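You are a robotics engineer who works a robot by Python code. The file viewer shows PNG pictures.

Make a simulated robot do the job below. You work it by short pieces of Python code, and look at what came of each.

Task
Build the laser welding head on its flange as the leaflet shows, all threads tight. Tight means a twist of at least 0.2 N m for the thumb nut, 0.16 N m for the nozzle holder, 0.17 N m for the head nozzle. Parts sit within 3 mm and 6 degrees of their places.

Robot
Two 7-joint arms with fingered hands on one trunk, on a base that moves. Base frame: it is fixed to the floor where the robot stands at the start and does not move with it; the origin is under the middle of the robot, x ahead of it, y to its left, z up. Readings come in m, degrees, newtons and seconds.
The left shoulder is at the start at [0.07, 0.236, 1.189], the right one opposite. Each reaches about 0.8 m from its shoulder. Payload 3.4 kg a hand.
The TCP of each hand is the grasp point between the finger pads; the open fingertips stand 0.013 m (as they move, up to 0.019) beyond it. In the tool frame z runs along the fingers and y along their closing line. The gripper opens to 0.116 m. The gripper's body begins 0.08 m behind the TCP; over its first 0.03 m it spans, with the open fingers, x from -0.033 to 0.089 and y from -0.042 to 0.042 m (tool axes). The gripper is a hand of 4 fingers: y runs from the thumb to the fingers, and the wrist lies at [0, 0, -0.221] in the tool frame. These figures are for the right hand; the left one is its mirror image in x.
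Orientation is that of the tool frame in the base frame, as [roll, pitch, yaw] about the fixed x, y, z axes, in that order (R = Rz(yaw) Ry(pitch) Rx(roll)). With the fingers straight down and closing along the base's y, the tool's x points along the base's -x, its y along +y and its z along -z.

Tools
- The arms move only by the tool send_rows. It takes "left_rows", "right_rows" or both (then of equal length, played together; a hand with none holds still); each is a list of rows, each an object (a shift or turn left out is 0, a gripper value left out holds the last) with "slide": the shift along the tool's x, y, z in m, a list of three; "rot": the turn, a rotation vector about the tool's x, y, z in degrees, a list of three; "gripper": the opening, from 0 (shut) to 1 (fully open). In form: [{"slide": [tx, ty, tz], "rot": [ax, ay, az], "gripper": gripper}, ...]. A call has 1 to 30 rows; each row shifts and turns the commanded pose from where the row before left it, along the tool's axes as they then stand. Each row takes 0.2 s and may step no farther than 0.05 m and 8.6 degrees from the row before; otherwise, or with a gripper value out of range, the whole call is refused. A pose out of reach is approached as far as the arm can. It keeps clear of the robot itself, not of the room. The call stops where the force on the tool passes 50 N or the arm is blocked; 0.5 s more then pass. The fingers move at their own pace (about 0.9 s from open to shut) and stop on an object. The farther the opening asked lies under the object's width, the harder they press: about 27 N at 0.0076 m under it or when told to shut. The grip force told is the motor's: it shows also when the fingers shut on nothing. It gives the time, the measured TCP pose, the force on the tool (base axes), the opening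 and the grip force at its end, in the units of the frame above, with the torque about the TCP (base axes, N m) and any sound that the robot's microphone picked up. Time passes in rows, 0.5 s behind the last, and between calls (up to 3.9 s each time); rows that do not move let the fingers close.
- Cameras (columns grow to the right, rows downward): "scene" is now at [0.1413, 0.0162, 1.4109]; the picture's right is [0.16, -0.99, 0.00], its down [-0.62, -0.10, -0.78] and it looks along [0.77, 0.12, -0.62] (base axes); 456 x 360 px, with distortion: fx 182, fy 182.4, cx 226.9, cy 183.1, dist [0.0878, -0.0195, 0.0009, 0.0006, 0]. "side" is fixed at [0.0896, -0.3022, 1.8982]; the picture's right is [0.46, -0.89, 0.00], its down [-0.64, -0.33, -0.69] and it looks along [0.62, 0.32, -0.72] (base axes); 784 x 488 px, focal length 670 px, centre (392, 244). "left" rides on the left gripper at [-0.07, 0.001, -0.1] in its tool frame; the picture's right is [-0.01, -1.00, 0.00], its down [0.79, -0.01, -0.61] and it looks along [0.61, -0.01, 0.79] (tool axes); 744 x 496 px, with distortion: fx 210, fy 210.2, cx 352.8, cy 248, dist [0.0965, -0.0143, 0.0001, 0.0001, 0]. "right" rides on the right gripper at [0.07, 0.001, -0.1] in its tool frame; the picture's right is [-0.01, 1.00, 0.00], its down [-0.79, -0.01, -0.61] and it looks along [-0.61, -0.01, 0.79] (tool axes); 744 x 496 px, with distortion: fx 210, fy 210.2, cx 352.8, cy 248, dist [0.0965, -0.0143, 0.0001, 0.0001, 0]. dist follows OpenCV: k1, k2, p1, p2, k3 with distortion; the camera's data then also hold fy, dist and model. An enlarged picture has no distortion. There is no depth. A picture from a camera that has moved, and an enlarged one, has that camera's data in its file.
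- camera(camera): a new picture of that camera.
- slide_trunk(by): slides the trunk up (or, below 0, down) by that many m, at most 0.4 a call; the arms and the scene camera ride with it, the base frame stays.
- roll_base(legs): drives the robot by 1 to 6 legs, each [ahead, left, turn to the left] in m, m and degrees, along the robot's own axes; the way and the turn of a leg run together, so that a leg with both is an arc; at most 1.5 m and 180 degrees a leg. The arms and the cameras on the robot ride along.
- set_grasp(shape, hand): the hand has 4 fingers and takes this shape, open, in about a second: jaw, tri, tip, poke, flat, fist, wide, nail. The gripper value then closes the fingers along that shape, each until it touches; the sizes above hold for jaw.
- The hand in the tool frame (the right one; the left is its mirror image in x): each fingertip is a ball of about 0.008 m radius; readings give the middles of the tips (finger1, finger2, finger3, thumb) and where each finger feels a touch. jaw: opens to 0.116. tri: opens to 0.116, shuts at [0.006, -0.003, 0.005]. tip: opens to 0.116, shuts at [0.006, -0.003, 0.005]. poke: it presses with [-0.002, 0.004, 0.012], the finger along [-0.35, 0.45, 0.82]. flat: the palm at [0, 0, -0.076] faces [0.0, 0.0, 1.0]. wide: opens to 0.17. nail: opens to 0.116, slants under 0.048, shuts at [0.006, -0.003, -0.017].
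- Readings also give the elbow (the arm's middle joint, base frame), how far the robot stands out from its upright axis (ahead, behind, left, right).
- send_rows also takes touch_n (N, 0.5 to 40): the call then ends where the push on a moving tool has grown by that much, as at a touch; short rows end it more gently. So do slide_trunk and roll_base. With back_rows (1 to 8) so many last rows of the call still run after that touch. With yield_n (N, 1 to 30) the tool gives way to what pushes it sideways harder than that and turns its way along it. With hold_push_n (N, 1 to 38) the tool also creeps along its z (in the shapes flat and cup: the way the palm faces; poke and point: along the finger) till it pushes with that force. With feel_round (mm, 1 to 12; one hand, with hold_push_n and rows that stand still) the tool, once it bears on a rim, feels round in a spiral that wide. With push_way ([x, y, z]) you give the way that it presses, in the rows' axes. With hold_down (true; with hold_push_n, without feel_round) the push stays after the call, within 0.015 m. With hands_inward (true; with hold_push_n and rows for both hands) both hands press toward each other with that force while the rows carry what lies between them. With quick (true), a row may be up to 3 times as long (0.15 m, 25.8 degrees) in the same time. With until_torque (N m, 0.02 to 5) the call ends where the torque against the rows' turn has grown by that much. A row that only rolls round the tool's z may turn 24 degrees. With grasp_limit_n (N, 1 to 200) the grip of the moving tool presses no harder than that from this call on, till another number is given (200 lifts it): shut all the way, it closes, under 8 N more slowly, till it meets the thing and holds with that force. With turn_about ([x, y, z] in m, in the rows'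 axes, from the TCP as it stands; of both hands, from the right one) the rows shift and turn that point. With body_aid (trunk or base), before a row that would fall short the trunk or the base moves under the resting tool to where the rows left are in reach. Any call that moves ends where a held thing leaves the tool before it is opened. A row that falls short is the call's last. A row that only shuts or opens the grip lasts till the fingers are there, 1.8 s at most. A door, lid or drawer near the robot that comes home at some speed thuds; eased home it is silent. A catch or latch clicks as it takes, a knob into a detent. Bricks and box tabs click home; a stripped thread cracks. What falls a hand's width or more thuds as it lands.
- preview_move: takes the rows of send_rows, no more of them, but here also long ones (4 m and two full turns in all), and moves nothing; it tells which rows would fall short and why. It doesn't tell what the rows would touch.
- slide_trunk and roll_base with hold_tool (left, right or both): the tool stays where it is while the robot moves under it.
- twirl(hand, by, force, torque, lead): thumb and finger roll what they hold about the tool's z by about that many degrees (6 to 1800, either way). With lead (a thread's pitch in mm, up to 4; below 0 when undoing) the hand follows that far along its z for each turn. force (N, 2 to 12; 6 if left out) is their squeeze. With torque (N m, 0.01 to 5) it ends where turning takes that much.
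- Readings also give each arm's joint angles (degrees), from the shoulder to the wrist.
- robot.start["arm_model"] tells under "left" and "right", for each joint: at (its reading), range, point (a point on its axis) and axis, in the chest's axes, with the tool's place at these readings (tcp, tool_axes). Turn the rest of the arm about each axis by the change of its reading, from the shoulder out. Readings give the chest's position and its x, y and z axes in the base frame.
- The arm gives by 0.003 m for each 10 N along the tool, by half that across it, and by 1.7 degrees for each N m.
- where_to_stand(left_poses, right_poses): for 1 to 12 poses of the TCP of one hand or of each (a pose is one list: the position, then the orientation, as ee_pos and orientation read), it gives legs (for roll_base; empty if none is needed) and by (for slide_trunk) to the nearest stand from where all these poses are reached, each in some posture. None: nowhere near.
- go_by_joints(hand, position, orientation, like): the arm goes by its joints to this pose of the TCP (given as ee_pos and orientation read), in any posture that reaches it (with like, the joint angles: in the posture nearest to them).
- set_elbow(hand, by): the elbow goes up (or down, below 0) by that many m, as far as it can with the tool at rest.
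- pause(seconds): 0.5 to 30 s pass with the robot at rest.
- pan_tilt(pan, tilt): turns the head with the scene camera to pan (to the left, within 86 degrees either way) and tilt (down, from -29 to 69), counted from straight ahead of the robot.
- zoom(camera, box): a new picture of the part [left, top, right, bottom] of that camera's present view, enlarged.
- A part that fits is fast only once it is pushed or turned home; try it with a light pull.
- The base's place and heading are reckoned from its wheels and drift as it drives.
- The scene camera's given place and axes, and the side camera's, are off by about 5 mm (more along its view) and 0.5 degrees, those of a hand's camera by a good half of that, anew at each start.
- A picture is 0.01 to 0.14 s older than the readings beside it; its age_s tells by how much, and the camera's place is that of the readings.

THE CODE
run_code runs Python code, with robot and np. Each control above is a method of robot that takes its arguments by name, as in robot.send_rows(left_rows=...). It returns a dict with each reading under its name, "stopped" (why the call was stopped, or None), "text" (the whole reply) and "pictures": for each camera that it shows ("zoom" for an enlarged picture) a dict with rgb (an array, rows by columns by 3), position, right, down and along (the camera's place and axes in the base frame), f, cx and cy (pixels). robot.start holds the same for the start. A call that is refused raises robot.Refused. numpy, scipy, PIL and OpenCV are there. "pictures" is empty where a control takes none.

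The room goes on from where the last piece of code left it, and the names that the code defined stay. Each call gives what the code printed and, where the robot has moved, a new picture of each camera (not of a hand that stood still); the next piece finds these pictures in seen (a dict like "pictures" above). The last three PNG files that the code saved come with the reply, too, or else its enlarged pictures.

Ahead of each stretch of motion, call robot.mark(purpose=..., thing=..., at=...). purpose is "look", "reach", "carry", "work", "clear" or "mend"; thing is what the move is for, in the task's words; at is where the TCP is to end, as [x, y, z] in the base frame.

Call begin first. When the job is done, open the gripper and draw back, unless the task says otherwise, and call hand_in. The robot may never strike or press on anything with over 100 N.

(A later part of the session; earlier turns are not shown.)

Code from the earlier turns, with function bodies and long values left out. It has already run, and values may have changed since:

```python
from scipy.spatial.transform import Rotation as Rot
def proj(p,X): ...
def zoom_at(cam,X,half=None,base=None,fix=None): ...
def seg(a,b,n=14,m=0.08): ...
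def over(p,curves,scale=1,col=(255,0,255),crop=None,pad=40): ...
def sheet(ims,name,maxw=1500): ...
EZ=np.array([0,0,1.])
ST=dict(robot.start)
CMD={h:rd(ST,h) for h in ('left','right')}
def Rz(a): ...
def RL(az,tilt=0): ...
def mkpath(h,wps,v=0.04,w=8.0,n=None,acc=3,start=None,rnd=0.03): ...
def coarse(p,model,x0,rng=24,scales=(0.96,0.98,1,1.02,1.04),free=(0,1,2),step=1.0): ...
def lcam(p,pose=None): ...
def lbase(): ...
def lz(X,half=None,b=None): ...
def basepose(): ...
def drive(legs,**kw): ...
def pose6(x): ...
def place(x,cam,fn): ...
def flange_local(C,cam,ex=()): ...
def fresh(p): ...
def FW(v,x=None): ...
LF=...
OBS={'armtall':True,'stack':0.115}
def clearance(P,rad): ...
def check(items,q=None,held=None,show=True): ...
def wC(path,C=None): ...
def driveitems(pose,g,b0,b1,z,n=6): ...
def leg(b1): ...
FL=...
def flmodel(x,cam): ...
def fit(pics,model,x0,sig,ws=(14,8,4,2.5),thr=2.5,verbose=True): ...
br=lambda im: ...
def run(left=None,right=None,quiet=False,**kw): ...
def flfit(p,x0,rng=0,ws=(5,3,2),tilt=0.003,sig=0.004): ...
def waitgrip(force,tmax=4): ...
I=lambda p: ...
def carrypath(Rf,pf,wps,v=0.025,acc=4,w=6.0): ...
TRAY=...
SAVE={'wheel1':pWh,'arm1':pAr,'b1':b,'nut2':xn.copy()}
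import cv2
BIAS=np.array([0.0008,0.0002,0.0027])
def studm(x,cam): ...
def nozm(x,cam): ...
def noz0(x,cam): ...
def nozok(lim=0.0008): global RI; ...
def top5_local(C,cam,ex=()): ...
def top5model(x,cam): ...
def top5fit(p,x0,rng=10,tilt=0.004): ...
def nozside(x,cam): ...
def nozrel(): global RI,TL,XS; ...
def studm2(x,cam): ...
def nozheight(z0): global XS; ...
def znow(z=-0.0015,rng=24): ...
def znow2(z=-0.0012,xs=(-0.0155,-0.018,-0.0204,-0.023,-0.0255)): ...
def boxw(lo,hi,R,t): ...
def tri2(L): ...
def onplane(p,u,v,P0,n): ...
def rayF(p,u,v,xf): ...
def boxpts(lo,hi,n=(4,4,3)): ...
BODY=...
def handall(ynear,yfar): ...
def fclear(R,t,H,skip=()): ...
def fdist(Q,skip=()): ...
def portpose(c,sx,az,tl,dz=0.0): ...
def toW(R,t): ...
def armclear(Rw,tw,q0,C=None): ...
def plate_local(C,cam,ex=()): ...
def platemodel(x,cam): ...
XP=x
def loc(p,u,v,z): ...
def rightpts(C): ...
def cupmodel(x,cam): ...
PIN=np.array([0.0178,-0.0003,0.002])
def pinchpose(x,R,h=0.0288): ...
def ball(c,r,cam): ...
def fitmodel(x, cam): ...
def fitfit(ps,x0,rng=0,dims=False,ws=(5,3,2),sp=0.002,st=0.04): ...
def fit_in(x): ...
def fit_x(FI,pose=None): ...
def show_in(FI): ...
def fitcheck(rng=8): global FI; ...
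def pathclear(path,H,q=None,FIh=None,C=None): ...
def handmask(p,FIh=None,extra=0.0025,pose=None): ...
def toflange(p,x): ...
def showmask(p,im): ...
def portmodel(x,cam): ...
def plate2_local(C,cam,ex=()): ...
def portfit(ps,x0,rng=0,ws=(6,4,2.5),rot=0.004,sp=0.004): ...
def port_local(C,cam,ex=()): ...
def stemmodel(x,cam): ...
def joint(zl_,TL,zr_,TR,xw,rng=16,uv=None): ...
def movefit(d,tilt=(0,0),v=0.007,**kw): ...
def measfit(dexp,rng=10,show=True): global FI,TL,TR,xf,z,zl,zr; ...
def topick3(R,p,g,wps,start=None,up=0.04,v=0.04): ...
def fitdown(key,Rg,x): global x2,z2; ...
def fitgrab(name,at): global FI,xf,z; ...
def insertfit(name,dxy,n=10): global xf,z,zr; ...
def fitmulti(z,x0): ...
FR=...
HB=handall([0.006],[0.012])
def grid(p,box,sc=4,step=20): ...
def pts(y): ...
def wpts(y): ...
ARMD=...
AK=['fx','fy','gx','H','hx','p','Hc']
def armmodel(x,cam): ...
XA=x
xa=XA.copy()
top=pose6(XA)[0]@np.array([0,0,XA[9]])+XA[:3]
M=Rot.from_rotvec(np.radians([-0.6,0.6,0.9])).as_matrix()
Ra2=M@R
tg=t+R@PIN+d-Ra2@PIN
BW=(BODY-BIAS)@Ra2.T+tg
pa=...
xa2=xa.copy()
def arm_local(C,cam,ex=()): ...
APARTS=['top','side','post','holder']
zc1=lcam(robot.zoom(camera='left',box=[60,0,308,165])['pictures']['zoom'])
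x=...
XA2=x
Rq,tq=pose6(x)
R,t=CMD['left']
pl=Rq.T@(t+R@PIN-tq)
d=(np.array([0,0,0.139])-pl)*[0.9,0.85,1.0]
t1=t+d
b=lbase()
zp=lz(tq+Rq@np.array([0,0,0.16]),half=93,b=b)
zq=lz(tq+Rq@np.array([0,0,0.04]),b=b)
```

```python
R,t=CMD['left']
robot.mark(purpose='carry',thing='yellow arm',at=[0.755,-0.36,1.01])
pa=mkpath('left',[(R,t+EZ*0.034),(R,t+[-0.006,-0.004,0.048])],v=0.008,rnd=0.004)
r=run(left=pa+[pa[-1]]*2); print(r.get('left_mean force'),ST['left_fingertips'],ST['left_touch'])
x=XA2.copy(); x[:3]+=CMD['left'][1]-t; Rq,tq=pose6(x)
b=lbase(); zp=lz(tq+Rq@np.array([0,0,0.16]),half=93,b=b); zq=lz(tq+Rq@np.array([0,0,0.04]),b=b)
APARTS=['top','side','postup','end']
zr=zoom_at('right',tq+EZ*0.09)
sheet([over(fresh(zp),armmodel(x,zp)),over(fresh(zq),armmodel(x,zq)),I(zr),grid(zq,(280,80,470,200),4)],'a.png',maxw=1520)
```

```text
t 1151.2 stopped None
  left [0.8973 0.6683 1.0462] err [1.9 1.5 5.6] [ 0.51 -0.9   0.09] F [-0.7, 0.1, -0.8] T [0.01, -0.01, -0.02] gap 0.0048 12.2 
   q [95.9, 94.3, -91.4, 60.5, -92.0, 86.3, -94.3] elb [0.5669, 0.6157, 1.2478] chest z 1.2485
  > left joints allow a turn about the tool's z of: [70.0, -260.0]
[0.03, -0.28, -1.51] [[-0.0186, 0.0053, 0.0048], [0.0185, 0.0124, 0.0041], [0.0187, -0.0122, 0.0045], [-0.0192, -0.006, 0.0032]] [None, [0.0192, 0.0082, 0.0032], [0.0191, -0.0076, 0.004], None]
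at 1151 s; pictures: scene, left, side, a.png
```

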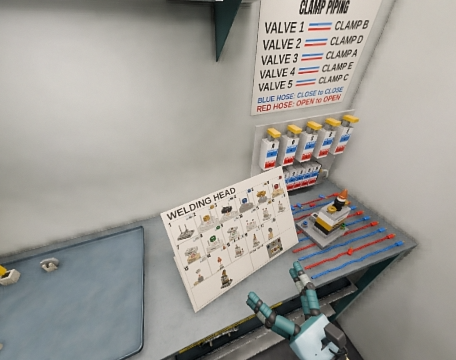

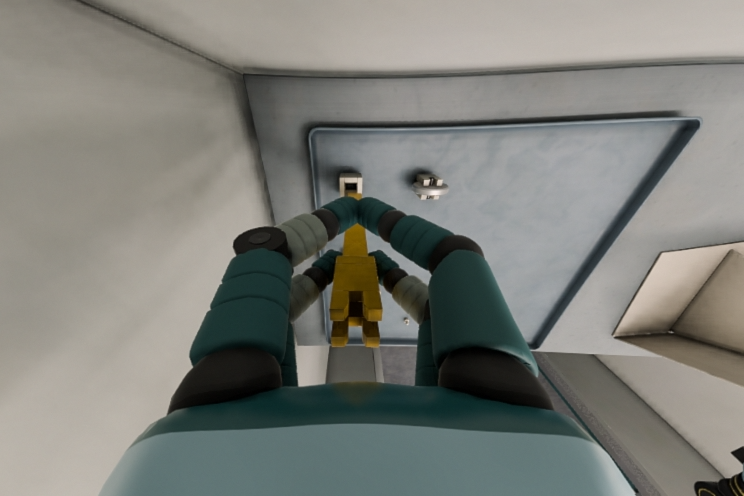

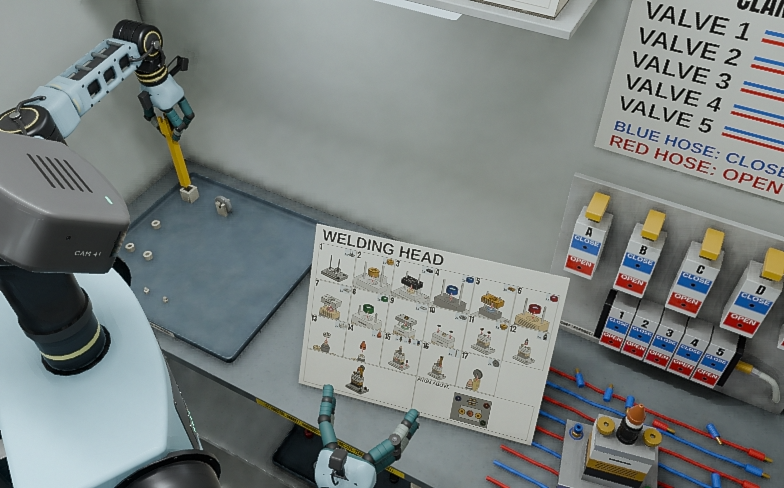

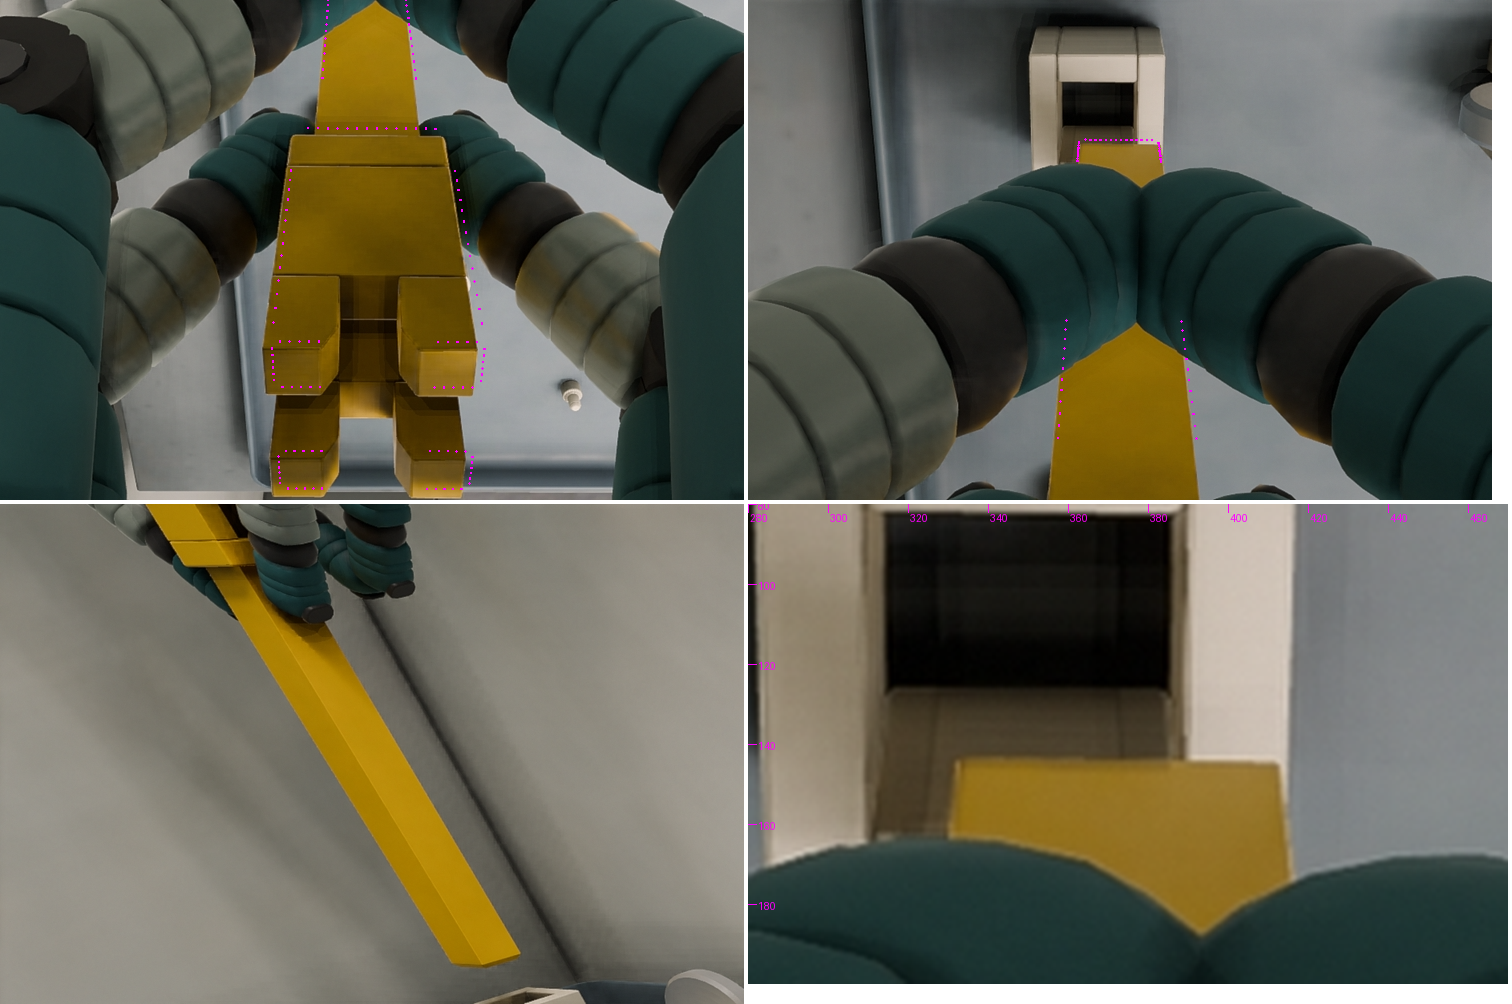

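```python
ARMD.update(fx=0.0117,fy=0.01085,gx=0.0051,H=0.1877,hx=0.014,p=0.00785,Hc=0.1466)
def arm_in(x): R,t=CMD['left']; Rq,tq=pose6(x); return R.T@Rq,R.T@(tq-t)
def arm_x(AI,pose=None):
    R,t=pose or CMD['left']; Rq=R@AI[0]; yaw=np.arctan2(Rq[1,0]-Rq[0,1],Rq[0,0]+Rq[1,1]); rv=Rot.from_matrix(Rz(-np.degrees(yaw))@Rq).as_rotvec(); return np.r_[t+R@AI[1],yaw,rv[:2]]
def armcheck(x=None,rng=6,ws=(6,4,3,2)):
    global AI,zp,zq,APARTS
    x=arm_x(AI) if x is None else x[:6].copy(); Rq,tq=pose6(x); b=lbase()
    zp=lz(tq+Rq@np.array([0,0,0.162]),half=93,b=b); zq=lz(tq+Rq@np.array([0,0,0.02]),b=b)
    handmask(zq,extra=-0.0005); APARTS=['top','side']
    if rng: x=coarse(fresh(zp),armmodel,x,rng=rng,scales=(1,))
    APARTS=['top','side','postup','end']
    x=fit([fresh(zp),fresh(zq)],armmodel,x,[.003,.003,.002,.03,.02,.02],ws=ws,thr=2.0); AI=arm_in(x)
    print('  pinch in arm frame',np.round(AI[0].T@(PIN-AI[1])*1000,2),'end in hand',np.round(AI[1]*1000,2),'pitch %.2f roll %.2f yaw %.2f'%(np.degrees(np.arctan2(-AI[0][0,2],-AI[0][2,2])),np.degrees(np.arcsin(AI[0][1,2])),np.degrees(np.arcsin(AI[0][1,0]))))
    return x
xa=armcheck(x,rng=10,ws=(10,6,4,3,2))
sheet([over(zp,armmodel(xa,zp)),showmask(zq,over(zq,armmodel(xa,zq)))],'a.png')
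def armpts_held(AI):
    P=np.array([(sx*0.008,sy*0.008,z) for sx in (1,-1) for sy in (1,-1) for z in np.linspace(0,0.14,15)]+[(sx*0.012,sy*0.011,z) for sx in (1,-1) for sy in (1,-1) for z in (0.147,0.165,0.188)])
    return P@AI[0].T+AI[1]
OBS['armtall']=False; TRAY.pop('arm',None); bF=np.array([0.235,-0.15,-30.]); t0=CMD['left'][1]
pc=carrypath(RL(10,7),[0.645,-0.255,1.10],[t0+[-.04,-.02,.02],[0.72,0.48,1.09],[0.67,0.31,1.10],[0.655,0.19,1.10]],v=0.024)
print(len(pc),pc[-1][1]); q=check(wC(pc)); items=driveitems(pc[-1][:2],0.0,basepose(),bF,ST['chest position'][2]); q=check(items,q)
w={}
for it in list(pc)+items:
    for k,v in clearance(armpts_held(AI)@it[0].T+it[1],0).items(): w[k]=min(w.get(k,9),v)
print({k:round(v,3) for k,v in w.items()})
```

```text
fit: inl 152/320 med 0.21 px
  pinch in arm frame [  0.87  -0.31 138.28] end in hand [ 36.61  -1.01 139.  ] pitch 7.46 roll 0.42 yaw 0.01
32 [0.6607 0.1042 1.1   ]
n 32 ik err 0.0 dq 7 qmin [ 95.  38. -92.  61. -93.  87. -94.] qmax [ 99. 118. -82. 142. -83. 100.  27.] end [ 99.  38. -86. 115. -86.  99.  27.] 
   {'hand-leaflet': (0.044, 26), 'hand-wallL': (0.043, 0), 'hand-wallB': (0.017, 0)}
n 6 ik err 0.0 dq 1 qmin [ 99.  39. -86. 116. -86.  99.  27.] qmax [ 99.  39. -86. 116. -86.  99.  27.] end [ 99.  39. -86. 116. -86.  99.  27.] 
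   {}
{'leaflet': np.float64(0.011), 'wallL': np.float64(0.089), 'wallR': np.float64(0.394), 'wallB': np.float64(0.105), 'bench': np.float64(0.047), 'shelf': np.float64(0.36), 'valves': np.float64(0.217), 'stack': np.float64(0.082)}
at 1151 s; pictures: a.png
```

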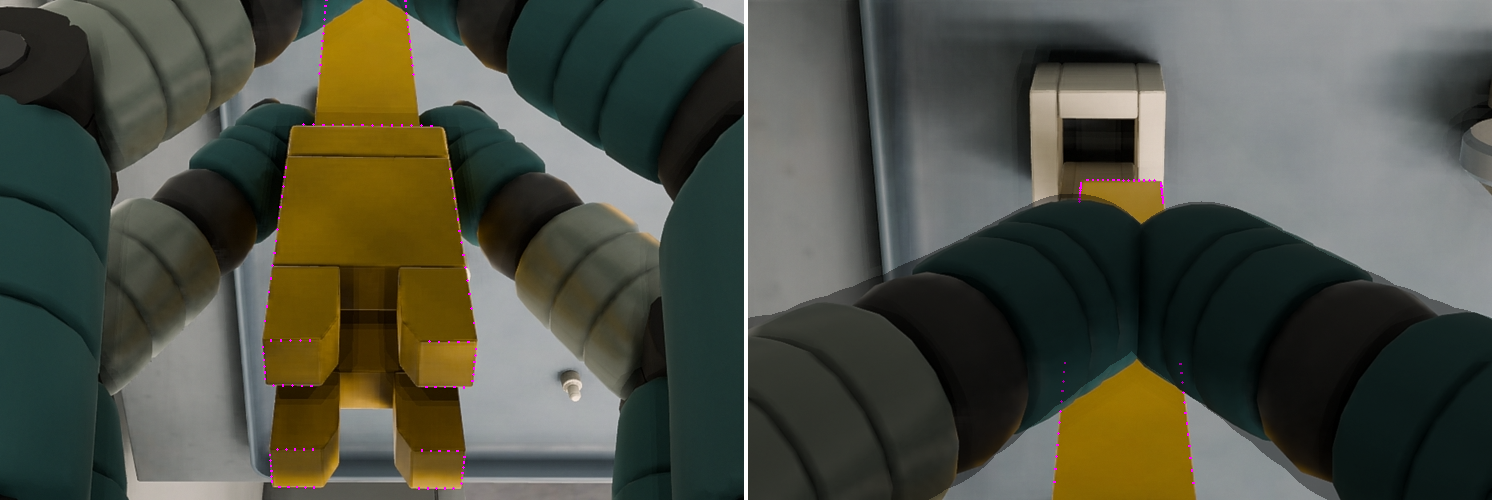

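```python
print(LF)
for zz,xx in ((1.13,0.64),(1.15,0.64),(1.15,0.63),(1.165,0.63)):
    pc=carrypath(RL(10,7),[xx,-0.255,zz],[t0+[-.04,-.02,.02],[0.72,0.48,zz-0.025],[0.672,0.31,zz],[xx+0.012,0.19,zz]],v=0.024)
    q=check(wC(pc)); items=driveitems(pc[-1][:2],0.0,basepose(),bF,ST['chest position'][2],n=12); q=check(items,q,show=False)
    w={}
    for i,it in enumerate(list(pc)+items):
        for k,v in clearance(armpts_held(AI)@it[0].T+it[1],0).items():
            if v<w.get(k,(9,))[0]: w[k]=(round(v,3),i)
    print(zz,xx,len(pc),w['leaflet'],w['stack'])
```

```text
{'TL': array([0.746, 0.185, 1.114]), 'BL': array([0.601, 0.16 , 0.853]), 'BR': array([ 0.672, -0.259,  0.853]), 'TR': array([ 0.818, -0.232,  1.114])}
n 32 ik err 0.0 dq 7 qmin [ 95.  37. -92.  61. -93.  87. -94.] qmax [101. 117. -78. 140. -78. 105.  27.] end [101.  37. -83. 114. -82. 102.  27.] 
   {'hand-wallL': (0.043, 0), 'hand-wallB': (0.017, 0)}
1.13 0.64 32 (np.float64(0.028), 26) (np.float64(0.083), 43)
n 32 ik err 0.0 dq 7 qmin [ 95.  36. -92.  61. -93.  87. -94.] qmax [103. 116. -75. 138. -75. 108.  27.] end [103.  36. -82. 112. -80. 104.  27.] 
   {'hand-wallL': (0.044, 0), 'hand-wallB': (0.017, 0)}
1.15 0.64 32 (np.float64(0.038), 26) (np.float64(0.083), 43)
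n 32 ik err 0.0 dq 7 qmin [ 95.  36. -92.  61. -93.  87. -94.] qmax [103. 116. -75. 138. -75. 108.  29.] end [103.  36. -82. 114. -80. 104.  29.] 
   {'hand-wallL': (0.044, 0), 'hand-wallB': (0.017, 0)}
1.15 0.63 32 (np.float64(0.047), 26) (np.float64(0.085), 43)
n 32 ik err 0.0 dq 7 qmin [ 95.  35. -92.  61. -93.  87. -94.] qmax [105. 115. -73. 136. -73. 110.  29.] end [105.  35. -80. 113. -78. 105.  29.] 
   {'hand-wallL': (0.044, 0), 'hand-wallB': (0.017, 0)}
1.165 0.63 32 (np.float64(0.054), 26) (np.float64(0.085), 43)
at 1151 s; pictures: none, as the robot has not moved
```

```python
zz,xx=1.15,0.63
pc=carrypath(RL(10,7),[xx,-0.255,zz],[t0+[-.04,-.02,.02],[0.72,0.48,zz-0.025],[0.672,0.31,zz],[xx+0.012,0.19,zz]],v=0.027)
print(len(pc)); r=run(left=pc); AI0=AI
xa=armcheck()
if np.linalg.norm(AI[1]-AI0[1])<0.01:
    drive([leg(bF)])
    zr=zoom_at('right',FW([0,0,0.047],FR),half=90)
    FR=flfit(zr,FR,rng=40)
    xa=armcheck()
    sheet([over(zp,armmodel(xa,zp)),over(zq,armmodel(xa,zq)),over(zr,flmodel(FR,zr))],'a.png')
```

```text
29
t 1158.3 stopped None
  left [0.6464 0.1034 1.1467] err [ 0.7 -0.6 -3.3] [ 0.4  -1.04 -0.07] F [0.1, -0.2, -1.1] T [0.01, -0.04, -0.01] gap 0.0048 11.9 
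   q [105.0, 36.2, -83.6, 115.5, -79.5, 102.6, 29.9] elb [0.6919, 0.3906, 1.3108] chest z 1.2499
  > left joints allow a turn about the tool's z of: [200.0, -140.0]
  fit: inl 144/320 med 0.35 px
  pinch in arm frame [  0.63  -0.36 138.5 ] end in hand [ 37.03  -1.36 139.15] pitch 7.72 roll 0.59 yaw -0.33
t 1171.3 stopped None
  left [ 0.6258 -0.2572  1.1468] err [0. 0. 0.] [ 0.3  -1.17 -0.06] F [0.1, 0.2, -2.0] T [0.01, 0.01, -0.01] gap 0.0048 11.8 
   q [105.0, 36.2, -83.6, 115.5, -79.4, 102.7, 30.0] elb [0.6789, 0.0237, 1.3119] chest z 1.2494
  base [0.2299, -0.149, -29.9] out [0.462, 0.263, 0.437, 0.462] [0.2305, -0.1489, 1.2494] -30.09
  flange [ 692.5105 -368.0152  889.2544] [12.2247  0.0769 -0.1931] top [0.2721 0.0688] sc 0.67
  fit: inl 146/320 med 0.41 px
  pinch in arm frame [  0.67  -0.31 138.58] end in hand [ 36.95  -1.48 139.25] pitch 7.67 roll 0.62 yaw -0.36
at 1171 s; pictures: scene, right, left, side, a.png
```

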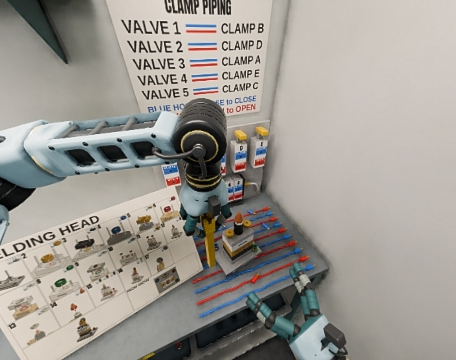

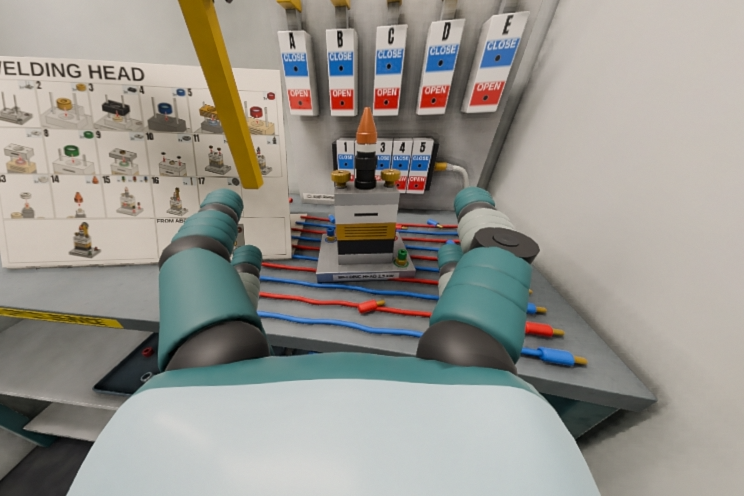

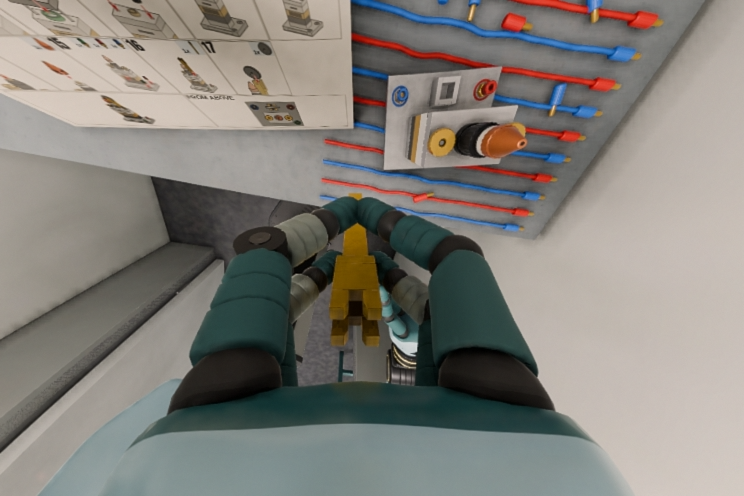

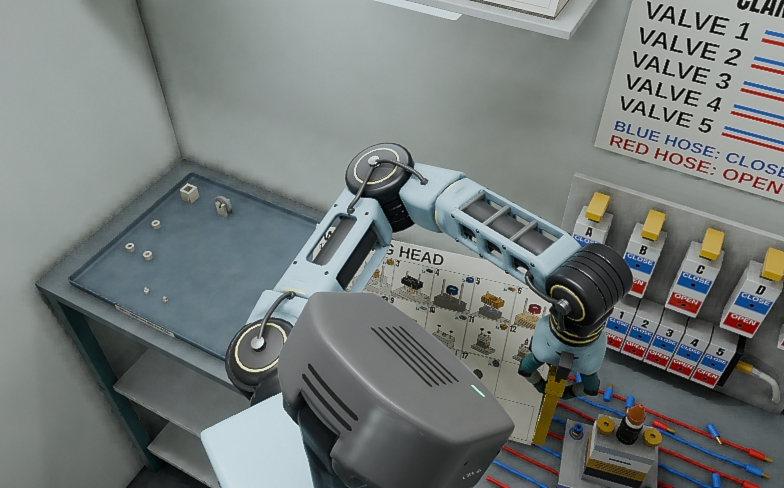

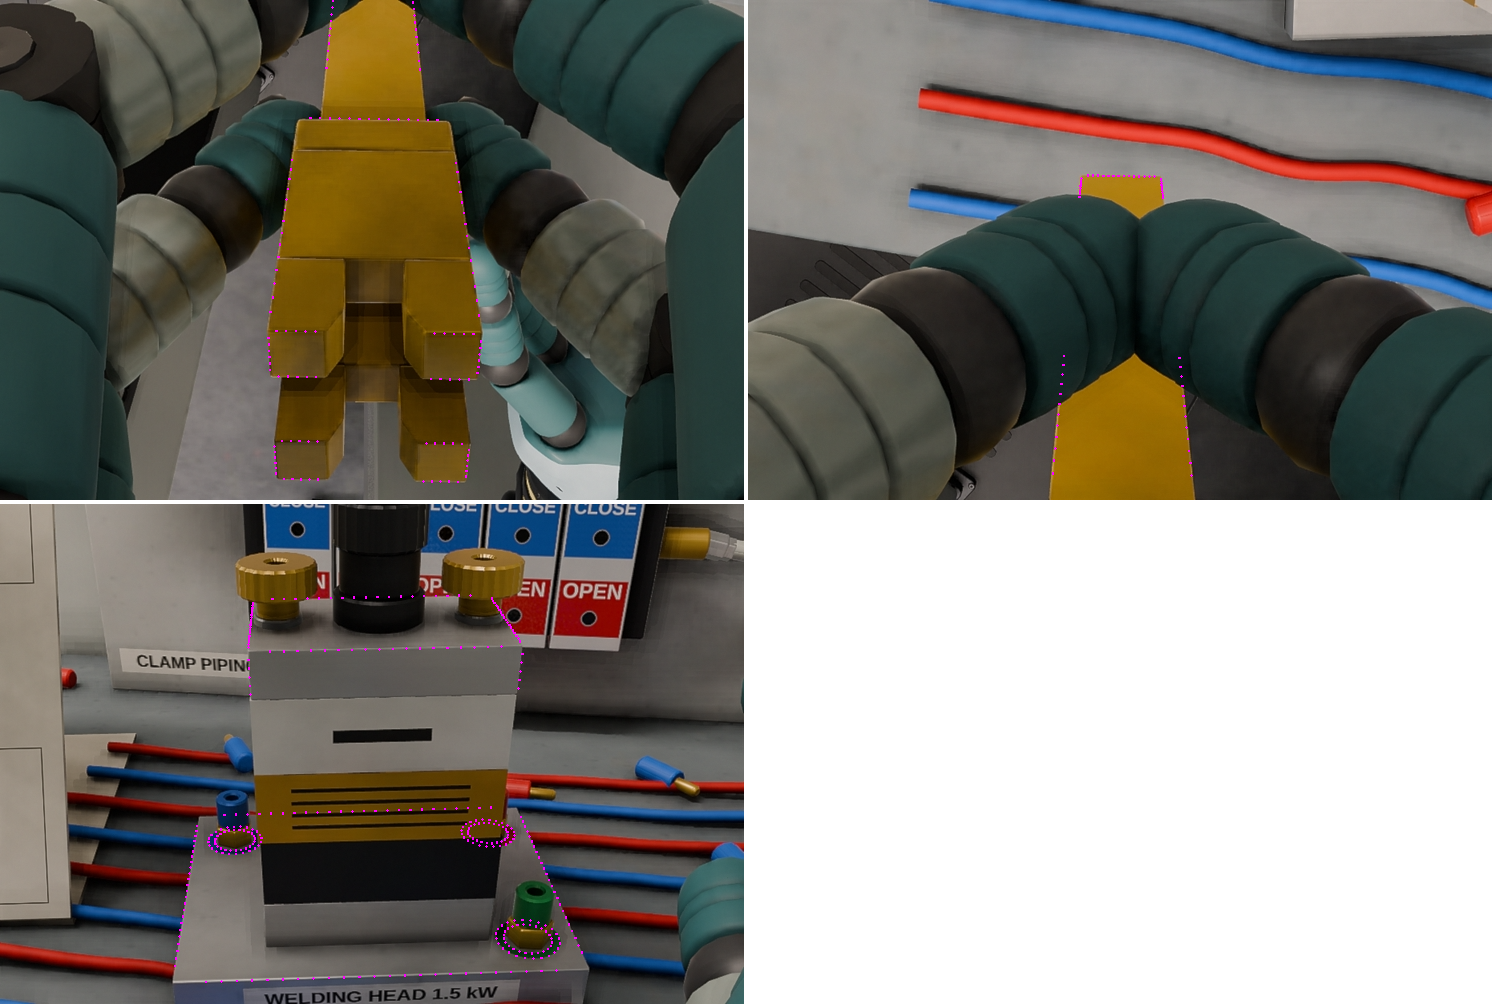

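```python
SD=dict(cx=0.052,cy=0.0,ox=0.0137,oy=0.0137,ix=0.0085,iy=0.0083,zt=0.006); SK=list(SD)
SP=['inner','outer','vert']
def sock_local(C,cam,ex=()):
    D=dict(SD); D.update(zip(SK,ex)); cx,cy,ox,oy,ix,iy,zt=[D[k] for k in SK]; o=[]
    for (a,b_),on in (((ix,iy),'inner'),((ox,oy),'outer')):
        if on in SP:
            for s in (1,-1): o+=[seg((cx+s*a,cy-b_,zt),(cx+s*a,cy+b_,zt),14),seg((cx-a,cy+s*b_,zt),(cx+a,cy+s*b_,zt),14)]
    if 'vert' in SP and C[0]>cx+ox: o+=[seg((cx+ox,cy-oy,-0.02),(cx+ox,cy+oy,-0.02),14)]
    return o
s1=toflange(SAVE['sock'],XP); s2=toflange(SAVE['sock2'],SAVE['sock2TL'])
def sm(y,cam): return sock_local(np.array(cam['position']),cam,y)
y=fit([s1,s2],sm,np.array([SD[k] for k in SK]),[.001,.001,.001,.001,.001,.001,.003],ws=(8,5,3,2),thr=1.5); print(dict(zip(SK,np.round(y*1000,2))))
for s_ in (s1,s2):
    y1=fit([s_],sm,y,[.001,.001,.001,.001,.001,.001,0],ws=(4,3,2),thr=1.5); print(dict(zip(SK,np.round(y1*1000,2))))
sheet([over(s1,sm(y,s1),scale=2,crop=True),over(s2,sm(y,s2),scale=2,crop=True)],'a.png')
```

```text
fit: inl 224/238 med 0.39 px
{'cx': np.float64(52.21), 'cy': np.float64(0.07), 'ox': np.float64(13.81), 'oy': np.float64(13.76), 'ix': np.float64(8.42), 'iy': np.float64(8.47), 'zt': np.float64(5.54)}
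  fit: inl 112/112 med 0.29 px
{'cx': np.float64(52.19), 'cy': np.float64(0.06), 'ox': np.float64(13.74), 'oy': np.float64(13.72), 'ix': np.float64(8.42), 'iy': np.float64(8.54), 'zt': np.float64(5.54)}
  fit: inl 118/126 med 0.22 px
{'cx': np.float64(52.2), 'cy': np.float64(0.03), 'ox': np.float64(13.99), 'oy': np.float64(13.87), 'ix': np.float64(8.43), 'iy': np.float64(8.4), 'zt': np.float64(5.54)}
at 1171 s; pictures: a.png
```

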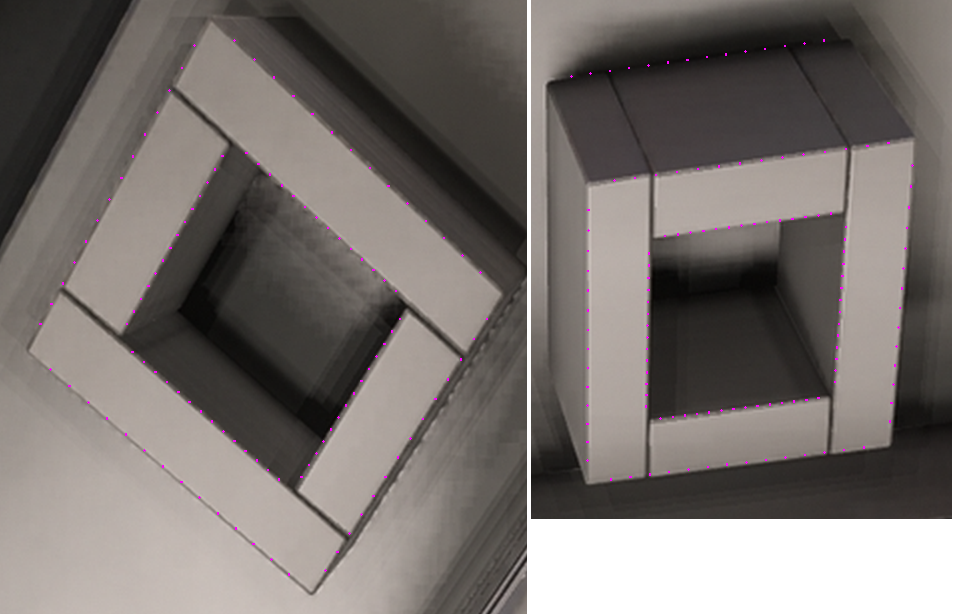

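```python
SD.update(cx=0.05215,cy=0.00005,ox=0.0139,oy=0.01385,ix=0.00843,iy=0.00845,zt=0.0057)
def psock_local(C,cam,ex=()):
    f=flange_local(C,cam); o=[f[i] for i in PSEL]+sock_local(C,cam)
    return o
PSEL=[0,1,2,3,4,6]
def psockmodel(x,cam): return place(x,cam,psock_local)
b=lbase(); zl=lz(FW([0.03,0.0,0.0],FR),half=75,b=b)
x0=FR[:6]+[-0.006,-0.005,0,0,0,0.01]
x=coarse(fresh(zl),psockmodel,x0,rng=40,scales=(0.98,1,1.02))
TL=fit([zl],psockmodel,x,[.004,.004,.004,.01,.008,.008],ws=(6,4,3,2),thr=2.0); print(TL[:3]*1000,np.degrees(TL[3:]))
# arm pose in the flange frame
Rf,tf=pose6(TL); Rq,tq=pose6(xa); Rl,tl_=Rf.T@Rq,Rf.T@(tq-tf); print('arm in flange',tl_*1000,np.degrees(Rot.from_matrix(Rl).as_rotvec()))
zr=zoom_at('right',FW(tl_+[0,0,0.02],FR)); b_=toflange(zr,FR)
def postR(x,cam):
    R_,t_=pose6(x); p=ARMD['p']; C=R_.T@(np.array(cam['position'])-t_)
    o=[seg((-p,-p,0),(-p,p,0),12),seg((-p,p,0.002),(-p,p,0.05),14),seg((-p,-p,0.002),(-p,-p,0.05),14),seg((p,-p,0.002),(p,-p,0.05),14),seg((-p,-p,0),(p,-p,0),8)]
    return [c@R_.T+t_ for c in o]
rv=Rot.from_matrix(Rl).as_rotvec(); xr0=np.r_[tl_,rv[2],rv[0],rv[1]]
xr=coarse(b_,postR,xr0,rng=24,scales=(0.98,1,1.02)); xr=fit([b_],postR,xr,[.002,.003,.003,.005,.005,.005],ws=(6,4,2)); print(xr[:3]*1000,np.degrees(xr[3:]))
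sheet([over(zl,psockmodel(TL,zl)),over(b_,postR(xr,b_))],'a.png')
```

```text
fit: inl 212/256 med 0.24 px
[ 684.891  -374.1598  890.4875] [12.0816 -0.2626  1.118 ]
arm in flange [-55.2643 125.4985 113.1213] [-0.3177 -0.4355 -2.5627]
  fit: inl 53/62 med 0.12 px
[-55.4117 125.1903 113.208 ] [-2.3034 -0.313  -0.4674]
at 1171 s; pictures: a.png
```

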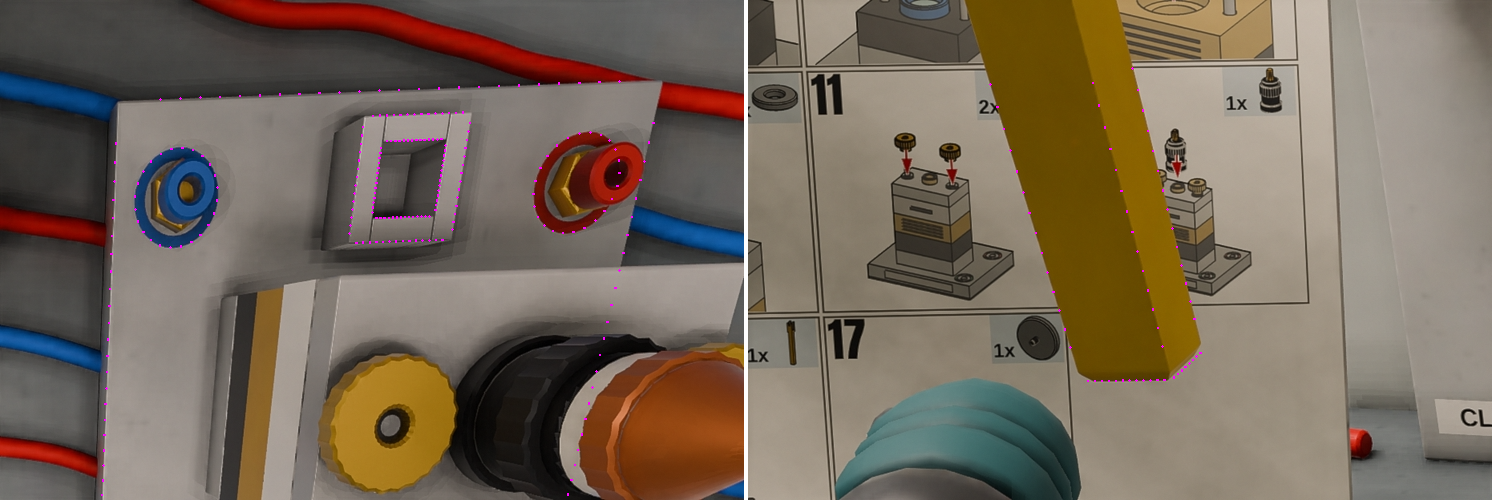

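```python
yawF=np.degrees(TL[3])
def armgoal(Rl,tl_,goal,frac=1.0):
    """command pose that takes the arm from (Rl,tl_) in the flange frame to upright at goal"""
    R,t=CMD['left']; Z=Rz(yawF); M=Z@Rot.from_rotvec(-Rot.from_matrix(Rl).as_rotvec()*frac).as_matrix()@Z.T; R2=M@R
    return R2,t+R@AI[1]+Z@(np.array(goal)-tl_)-R2@AI[1]
wl=[(0.0,0.088,0.105),(0.05,0.062,0.078),(0.057,0.012,0.045),(0.0535,0.0,0.021)]
pa=mkpath('left',[armgoal(Rl,tl_,w,f) for w,f in zip(wl,(0.6,1,1,1))],v=0.018,rnd=0.025,acc=4)
# clearances in the true flange frame
R0_,t0_=CMD['left']; Z=Rz(yawF); Rt0,tt0=Rf.T@R0_,Rf.T@(t0_-tf); w={}; q=np.array(ST['left_joint angles'],float); PH=armpts_held(AI)
FL[:4]=TL[:4]
ext=[(pa[-1][0],pa[-1][1]-EZ*h,0) for h in (0.015,0.03,0.041)]
for i,(R,t,g) in enumerate(pa+ext):
    Rt=Z.T@R@R0_.T@Z@Rt0; tt=tt0+Z.T@(t-t0_)
    for nm,H in (('h',(HB[0]-BIAS,HB[1])),('p',(PH,np.zeros(len(PH))))):
        for k,v in fclear(Rt,tt,H).items():
            if i>=len(pa) and nm=='p': continue
            if v<w.get(nm+k,(9,))[0]: w[nm+k]=(v,i)
    q,e,d=armclear(R,t,q)
    if e>0.5 or d: print(i,e,d)
print(len(pa),np.round(q),{k:(round(v[0]*1000,1),v[1]) for k,v in w.items() if v[0]<0.04},pa[-1][1])
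```

```text
17 [ 91.  18. -94.  70. -95.  87.   5.] {'hstack': (26.7, 19), 'hnuts': (35.4, 19), 'hnozzle': (28.3, 19), 'hvalves': (39.2, 14), 'pstack': (15.5, 9), 'pnuts': (25.1, 7), 'pnozzle': (30.8, 16), 'psocket': (15.0, 16)} [ 0.7594 -0.3568  1.0545]
at 1171 s; pictures: none, as the robot has not moved
```

```python
robot.mark(purpose='carry',thing='yellow arm',at=[float(a) for a in pa[-1][1]-EZ*0.041])
r=run(left=pa)
def armmeas(exp,rng=10):
    global TL,Rl,tl_,zl,xa,SP,PSEL
    xa=armcheck(rng=3); Rq,tq=pose6(xa)
    x0=TL.copy(); x0[:3]=tq-pose6(TL)[0]@np.array(exp)
    zl=lz(FW([0.052,0,-0.01],x0),half=100)
    for p in (zl,zq):
        handmask(p,extra=0.0); m=np.zeros(p['rgb'].shape[:2],np.uint8)
        cv2.fillConvexPoly(m,cv2.convexHull(proj(p,armpts_held(AI)@CMD['left'][0].T+CMD['left'][1]).astype(np.int32)),1); p['mask']&=cv2.dilate(m,np.ones((5,5),np.uint8))==0
    PSEL=[0,1,2,3,4,6]
    x=coarse(fresh(zl),psockmodel,x0,rng=rng,scales=(0.99,1,1.01))
    TL=fit([fresh(zl),fresh(zq)],psockmodel,x,[.004,.004,.004,.01,.008,.008],ws=(6,4,3,2),thr=1.5); print('  flange',TL[:3]*1000,np.degrees(TL[3:]))
    Rf,tf=pose6(TL); Rl,tl_=Rf.T@Rq,Rf.T@(tq-tf)
    print('  post end - socket top',np.round((tl_-[SD['cx'],SD['cy'],SD['zt']])*1000,2),'rot',np.round(np.degrees(Rot.from_matrix(Rl).as_rotvec()),2))
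    c1=psockmodel(TL,zq); c2=armmodel(xa,fresh(zq)); u,v=proj(zq,tq)[0]
    im=over(zq,c1+c2,scale=4).crop((int(u*4-440),int(v*4-460),int(u*4+440),int(v*4+160)))
    sheet([over(zl,psockmodel(TL,zl)),im],'a.png',maxw=1700)
armmeas([0.0535,0,0.021],rng=16)
```

```text
t 1175.3 stopped None
  left [ 0.7602 -0.3563  1.056 ] err [0.8 0.5 1.5] [ 0.45 -1.17 -0.18] F [0.1, 0.3, -1.6] T [0.01, -0.04, 0.0] gap 0.0049 11.4 
   q [94.3, 18.0, -91.6, 71.8, -93.8, 92.3, 5.9] elb [0.6716, -0.0642, 1.268] chest z 1.2496
  > left joints allow a turn about the tool's z of: [170.0, -160.0]
  fit: inl 151/320 med 0.29 px
  pinch in arm frame [  0.73  -0.31 138.65] end in hand [ 36.85  -1.54 139.34] pitch 7.60 roll 0.64 yaw -0.34
  fit: inl 267/540 med 0.27 px
  flange [ 685.0924 -373.1186  890.9092] [12.3466 -0.6557  0.9451]
  post end - socket top [ 2.9  -1.07 16.18] rot [ 0.32  0.09 -0.23]
at 1175 s; pictures: scene, left, side, a.png
```

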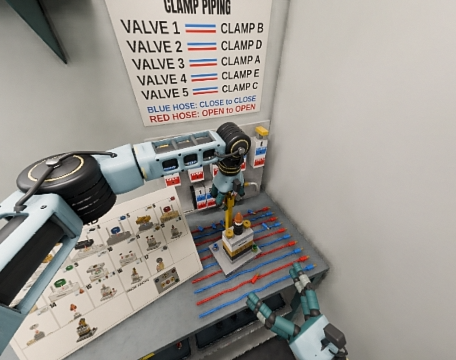

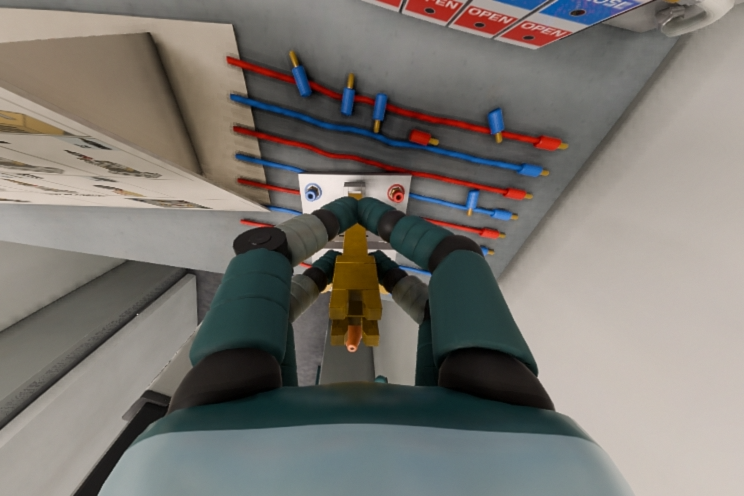

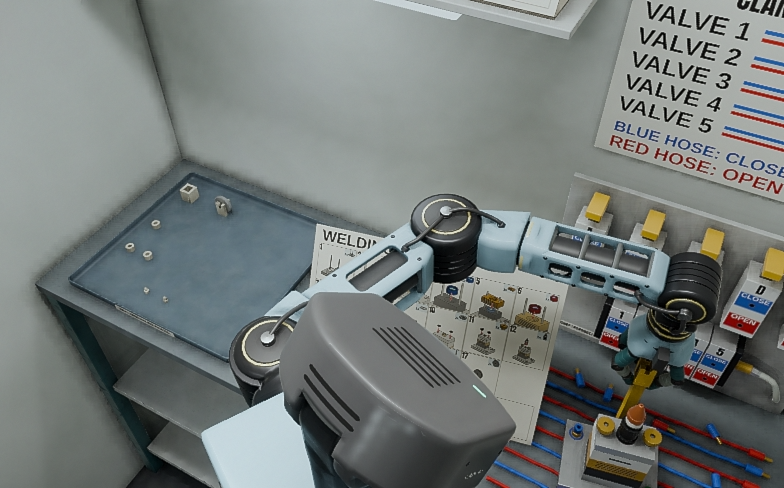

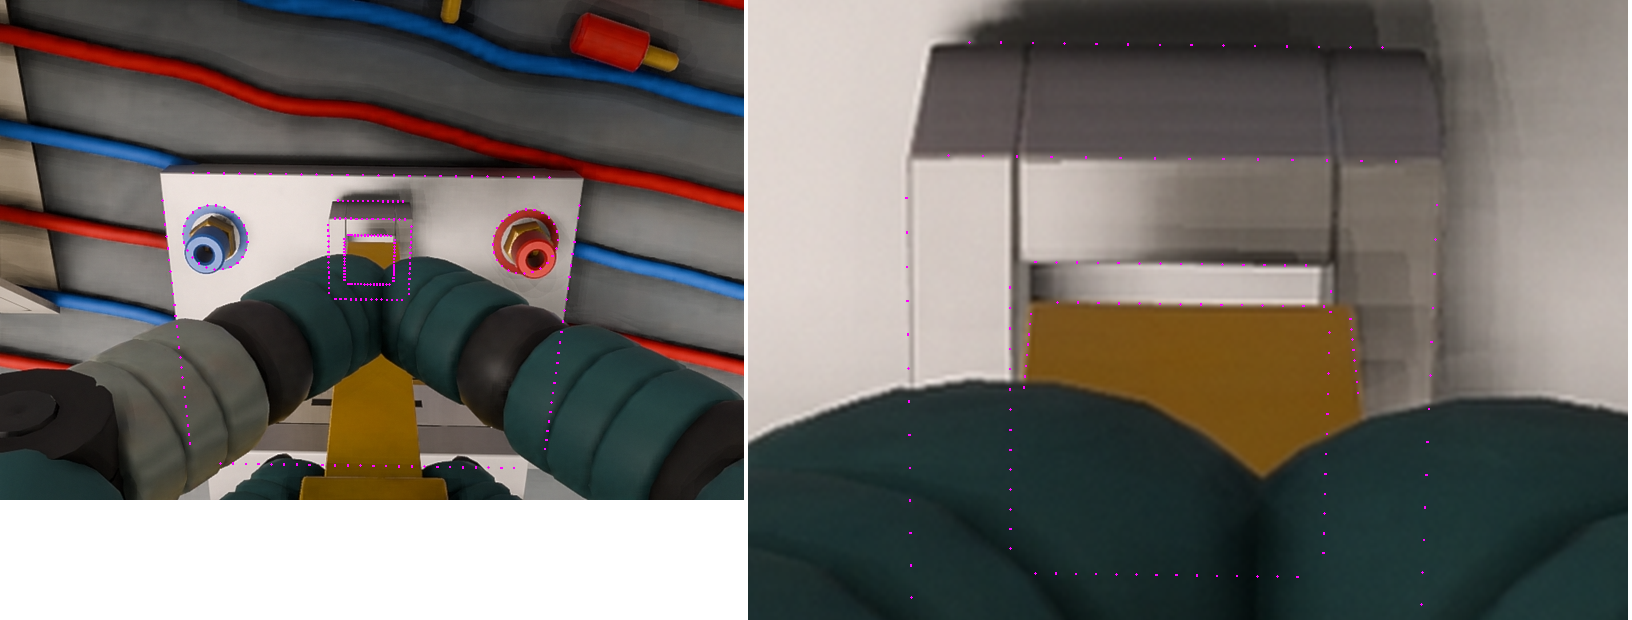

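```python
SC=np.array([SD['cx'],SD['cy'],SD['zt']])
g=SC+[0,0,0.0025]
r=run(left=mkpath('left',[armgoal(Rl,tl_,g,0.7)],v=0.006))
armmeas(g,rng=8)
```

```text
t 1176.6 stopped None
  left [ 0.7576 -0.3562  1.0424] err [ 1.5 -0.4  1.5] [ 0.63 -1.37  0.15] F [-0.1, -0.4, -1.2] T [0.01, -0.02, 0.01] gap 0.0049 12.1 
   q [93.2, 18.5, -92.3, 73.5, -94.9, 91.0, 7.7] elb [0.6712, -0.0607, 1.2641] chest z 1.2496
  > left joints allow a turn about the tool's z of: [180.0, -160.0]
  fit: inl 151/320 med 0.37 px
  pinch in arm frame [  0.57  -0.27 138.65] end in hand [ 36.63  -1.7  139.35] pitch 7.57 roll 0.69 yaw -0.31
  fit: inl 226/540 med 0.29 px
  flange [ 684.0931 -372.5829  890.7988] [12.0122 -0.6813  1.1842]
  post end - socket top [ 1.28 -0.42  2.82] rot [ 0.06 -0.24  0.29]
at 1177 s; pictures: scene, left, side, a.png
```

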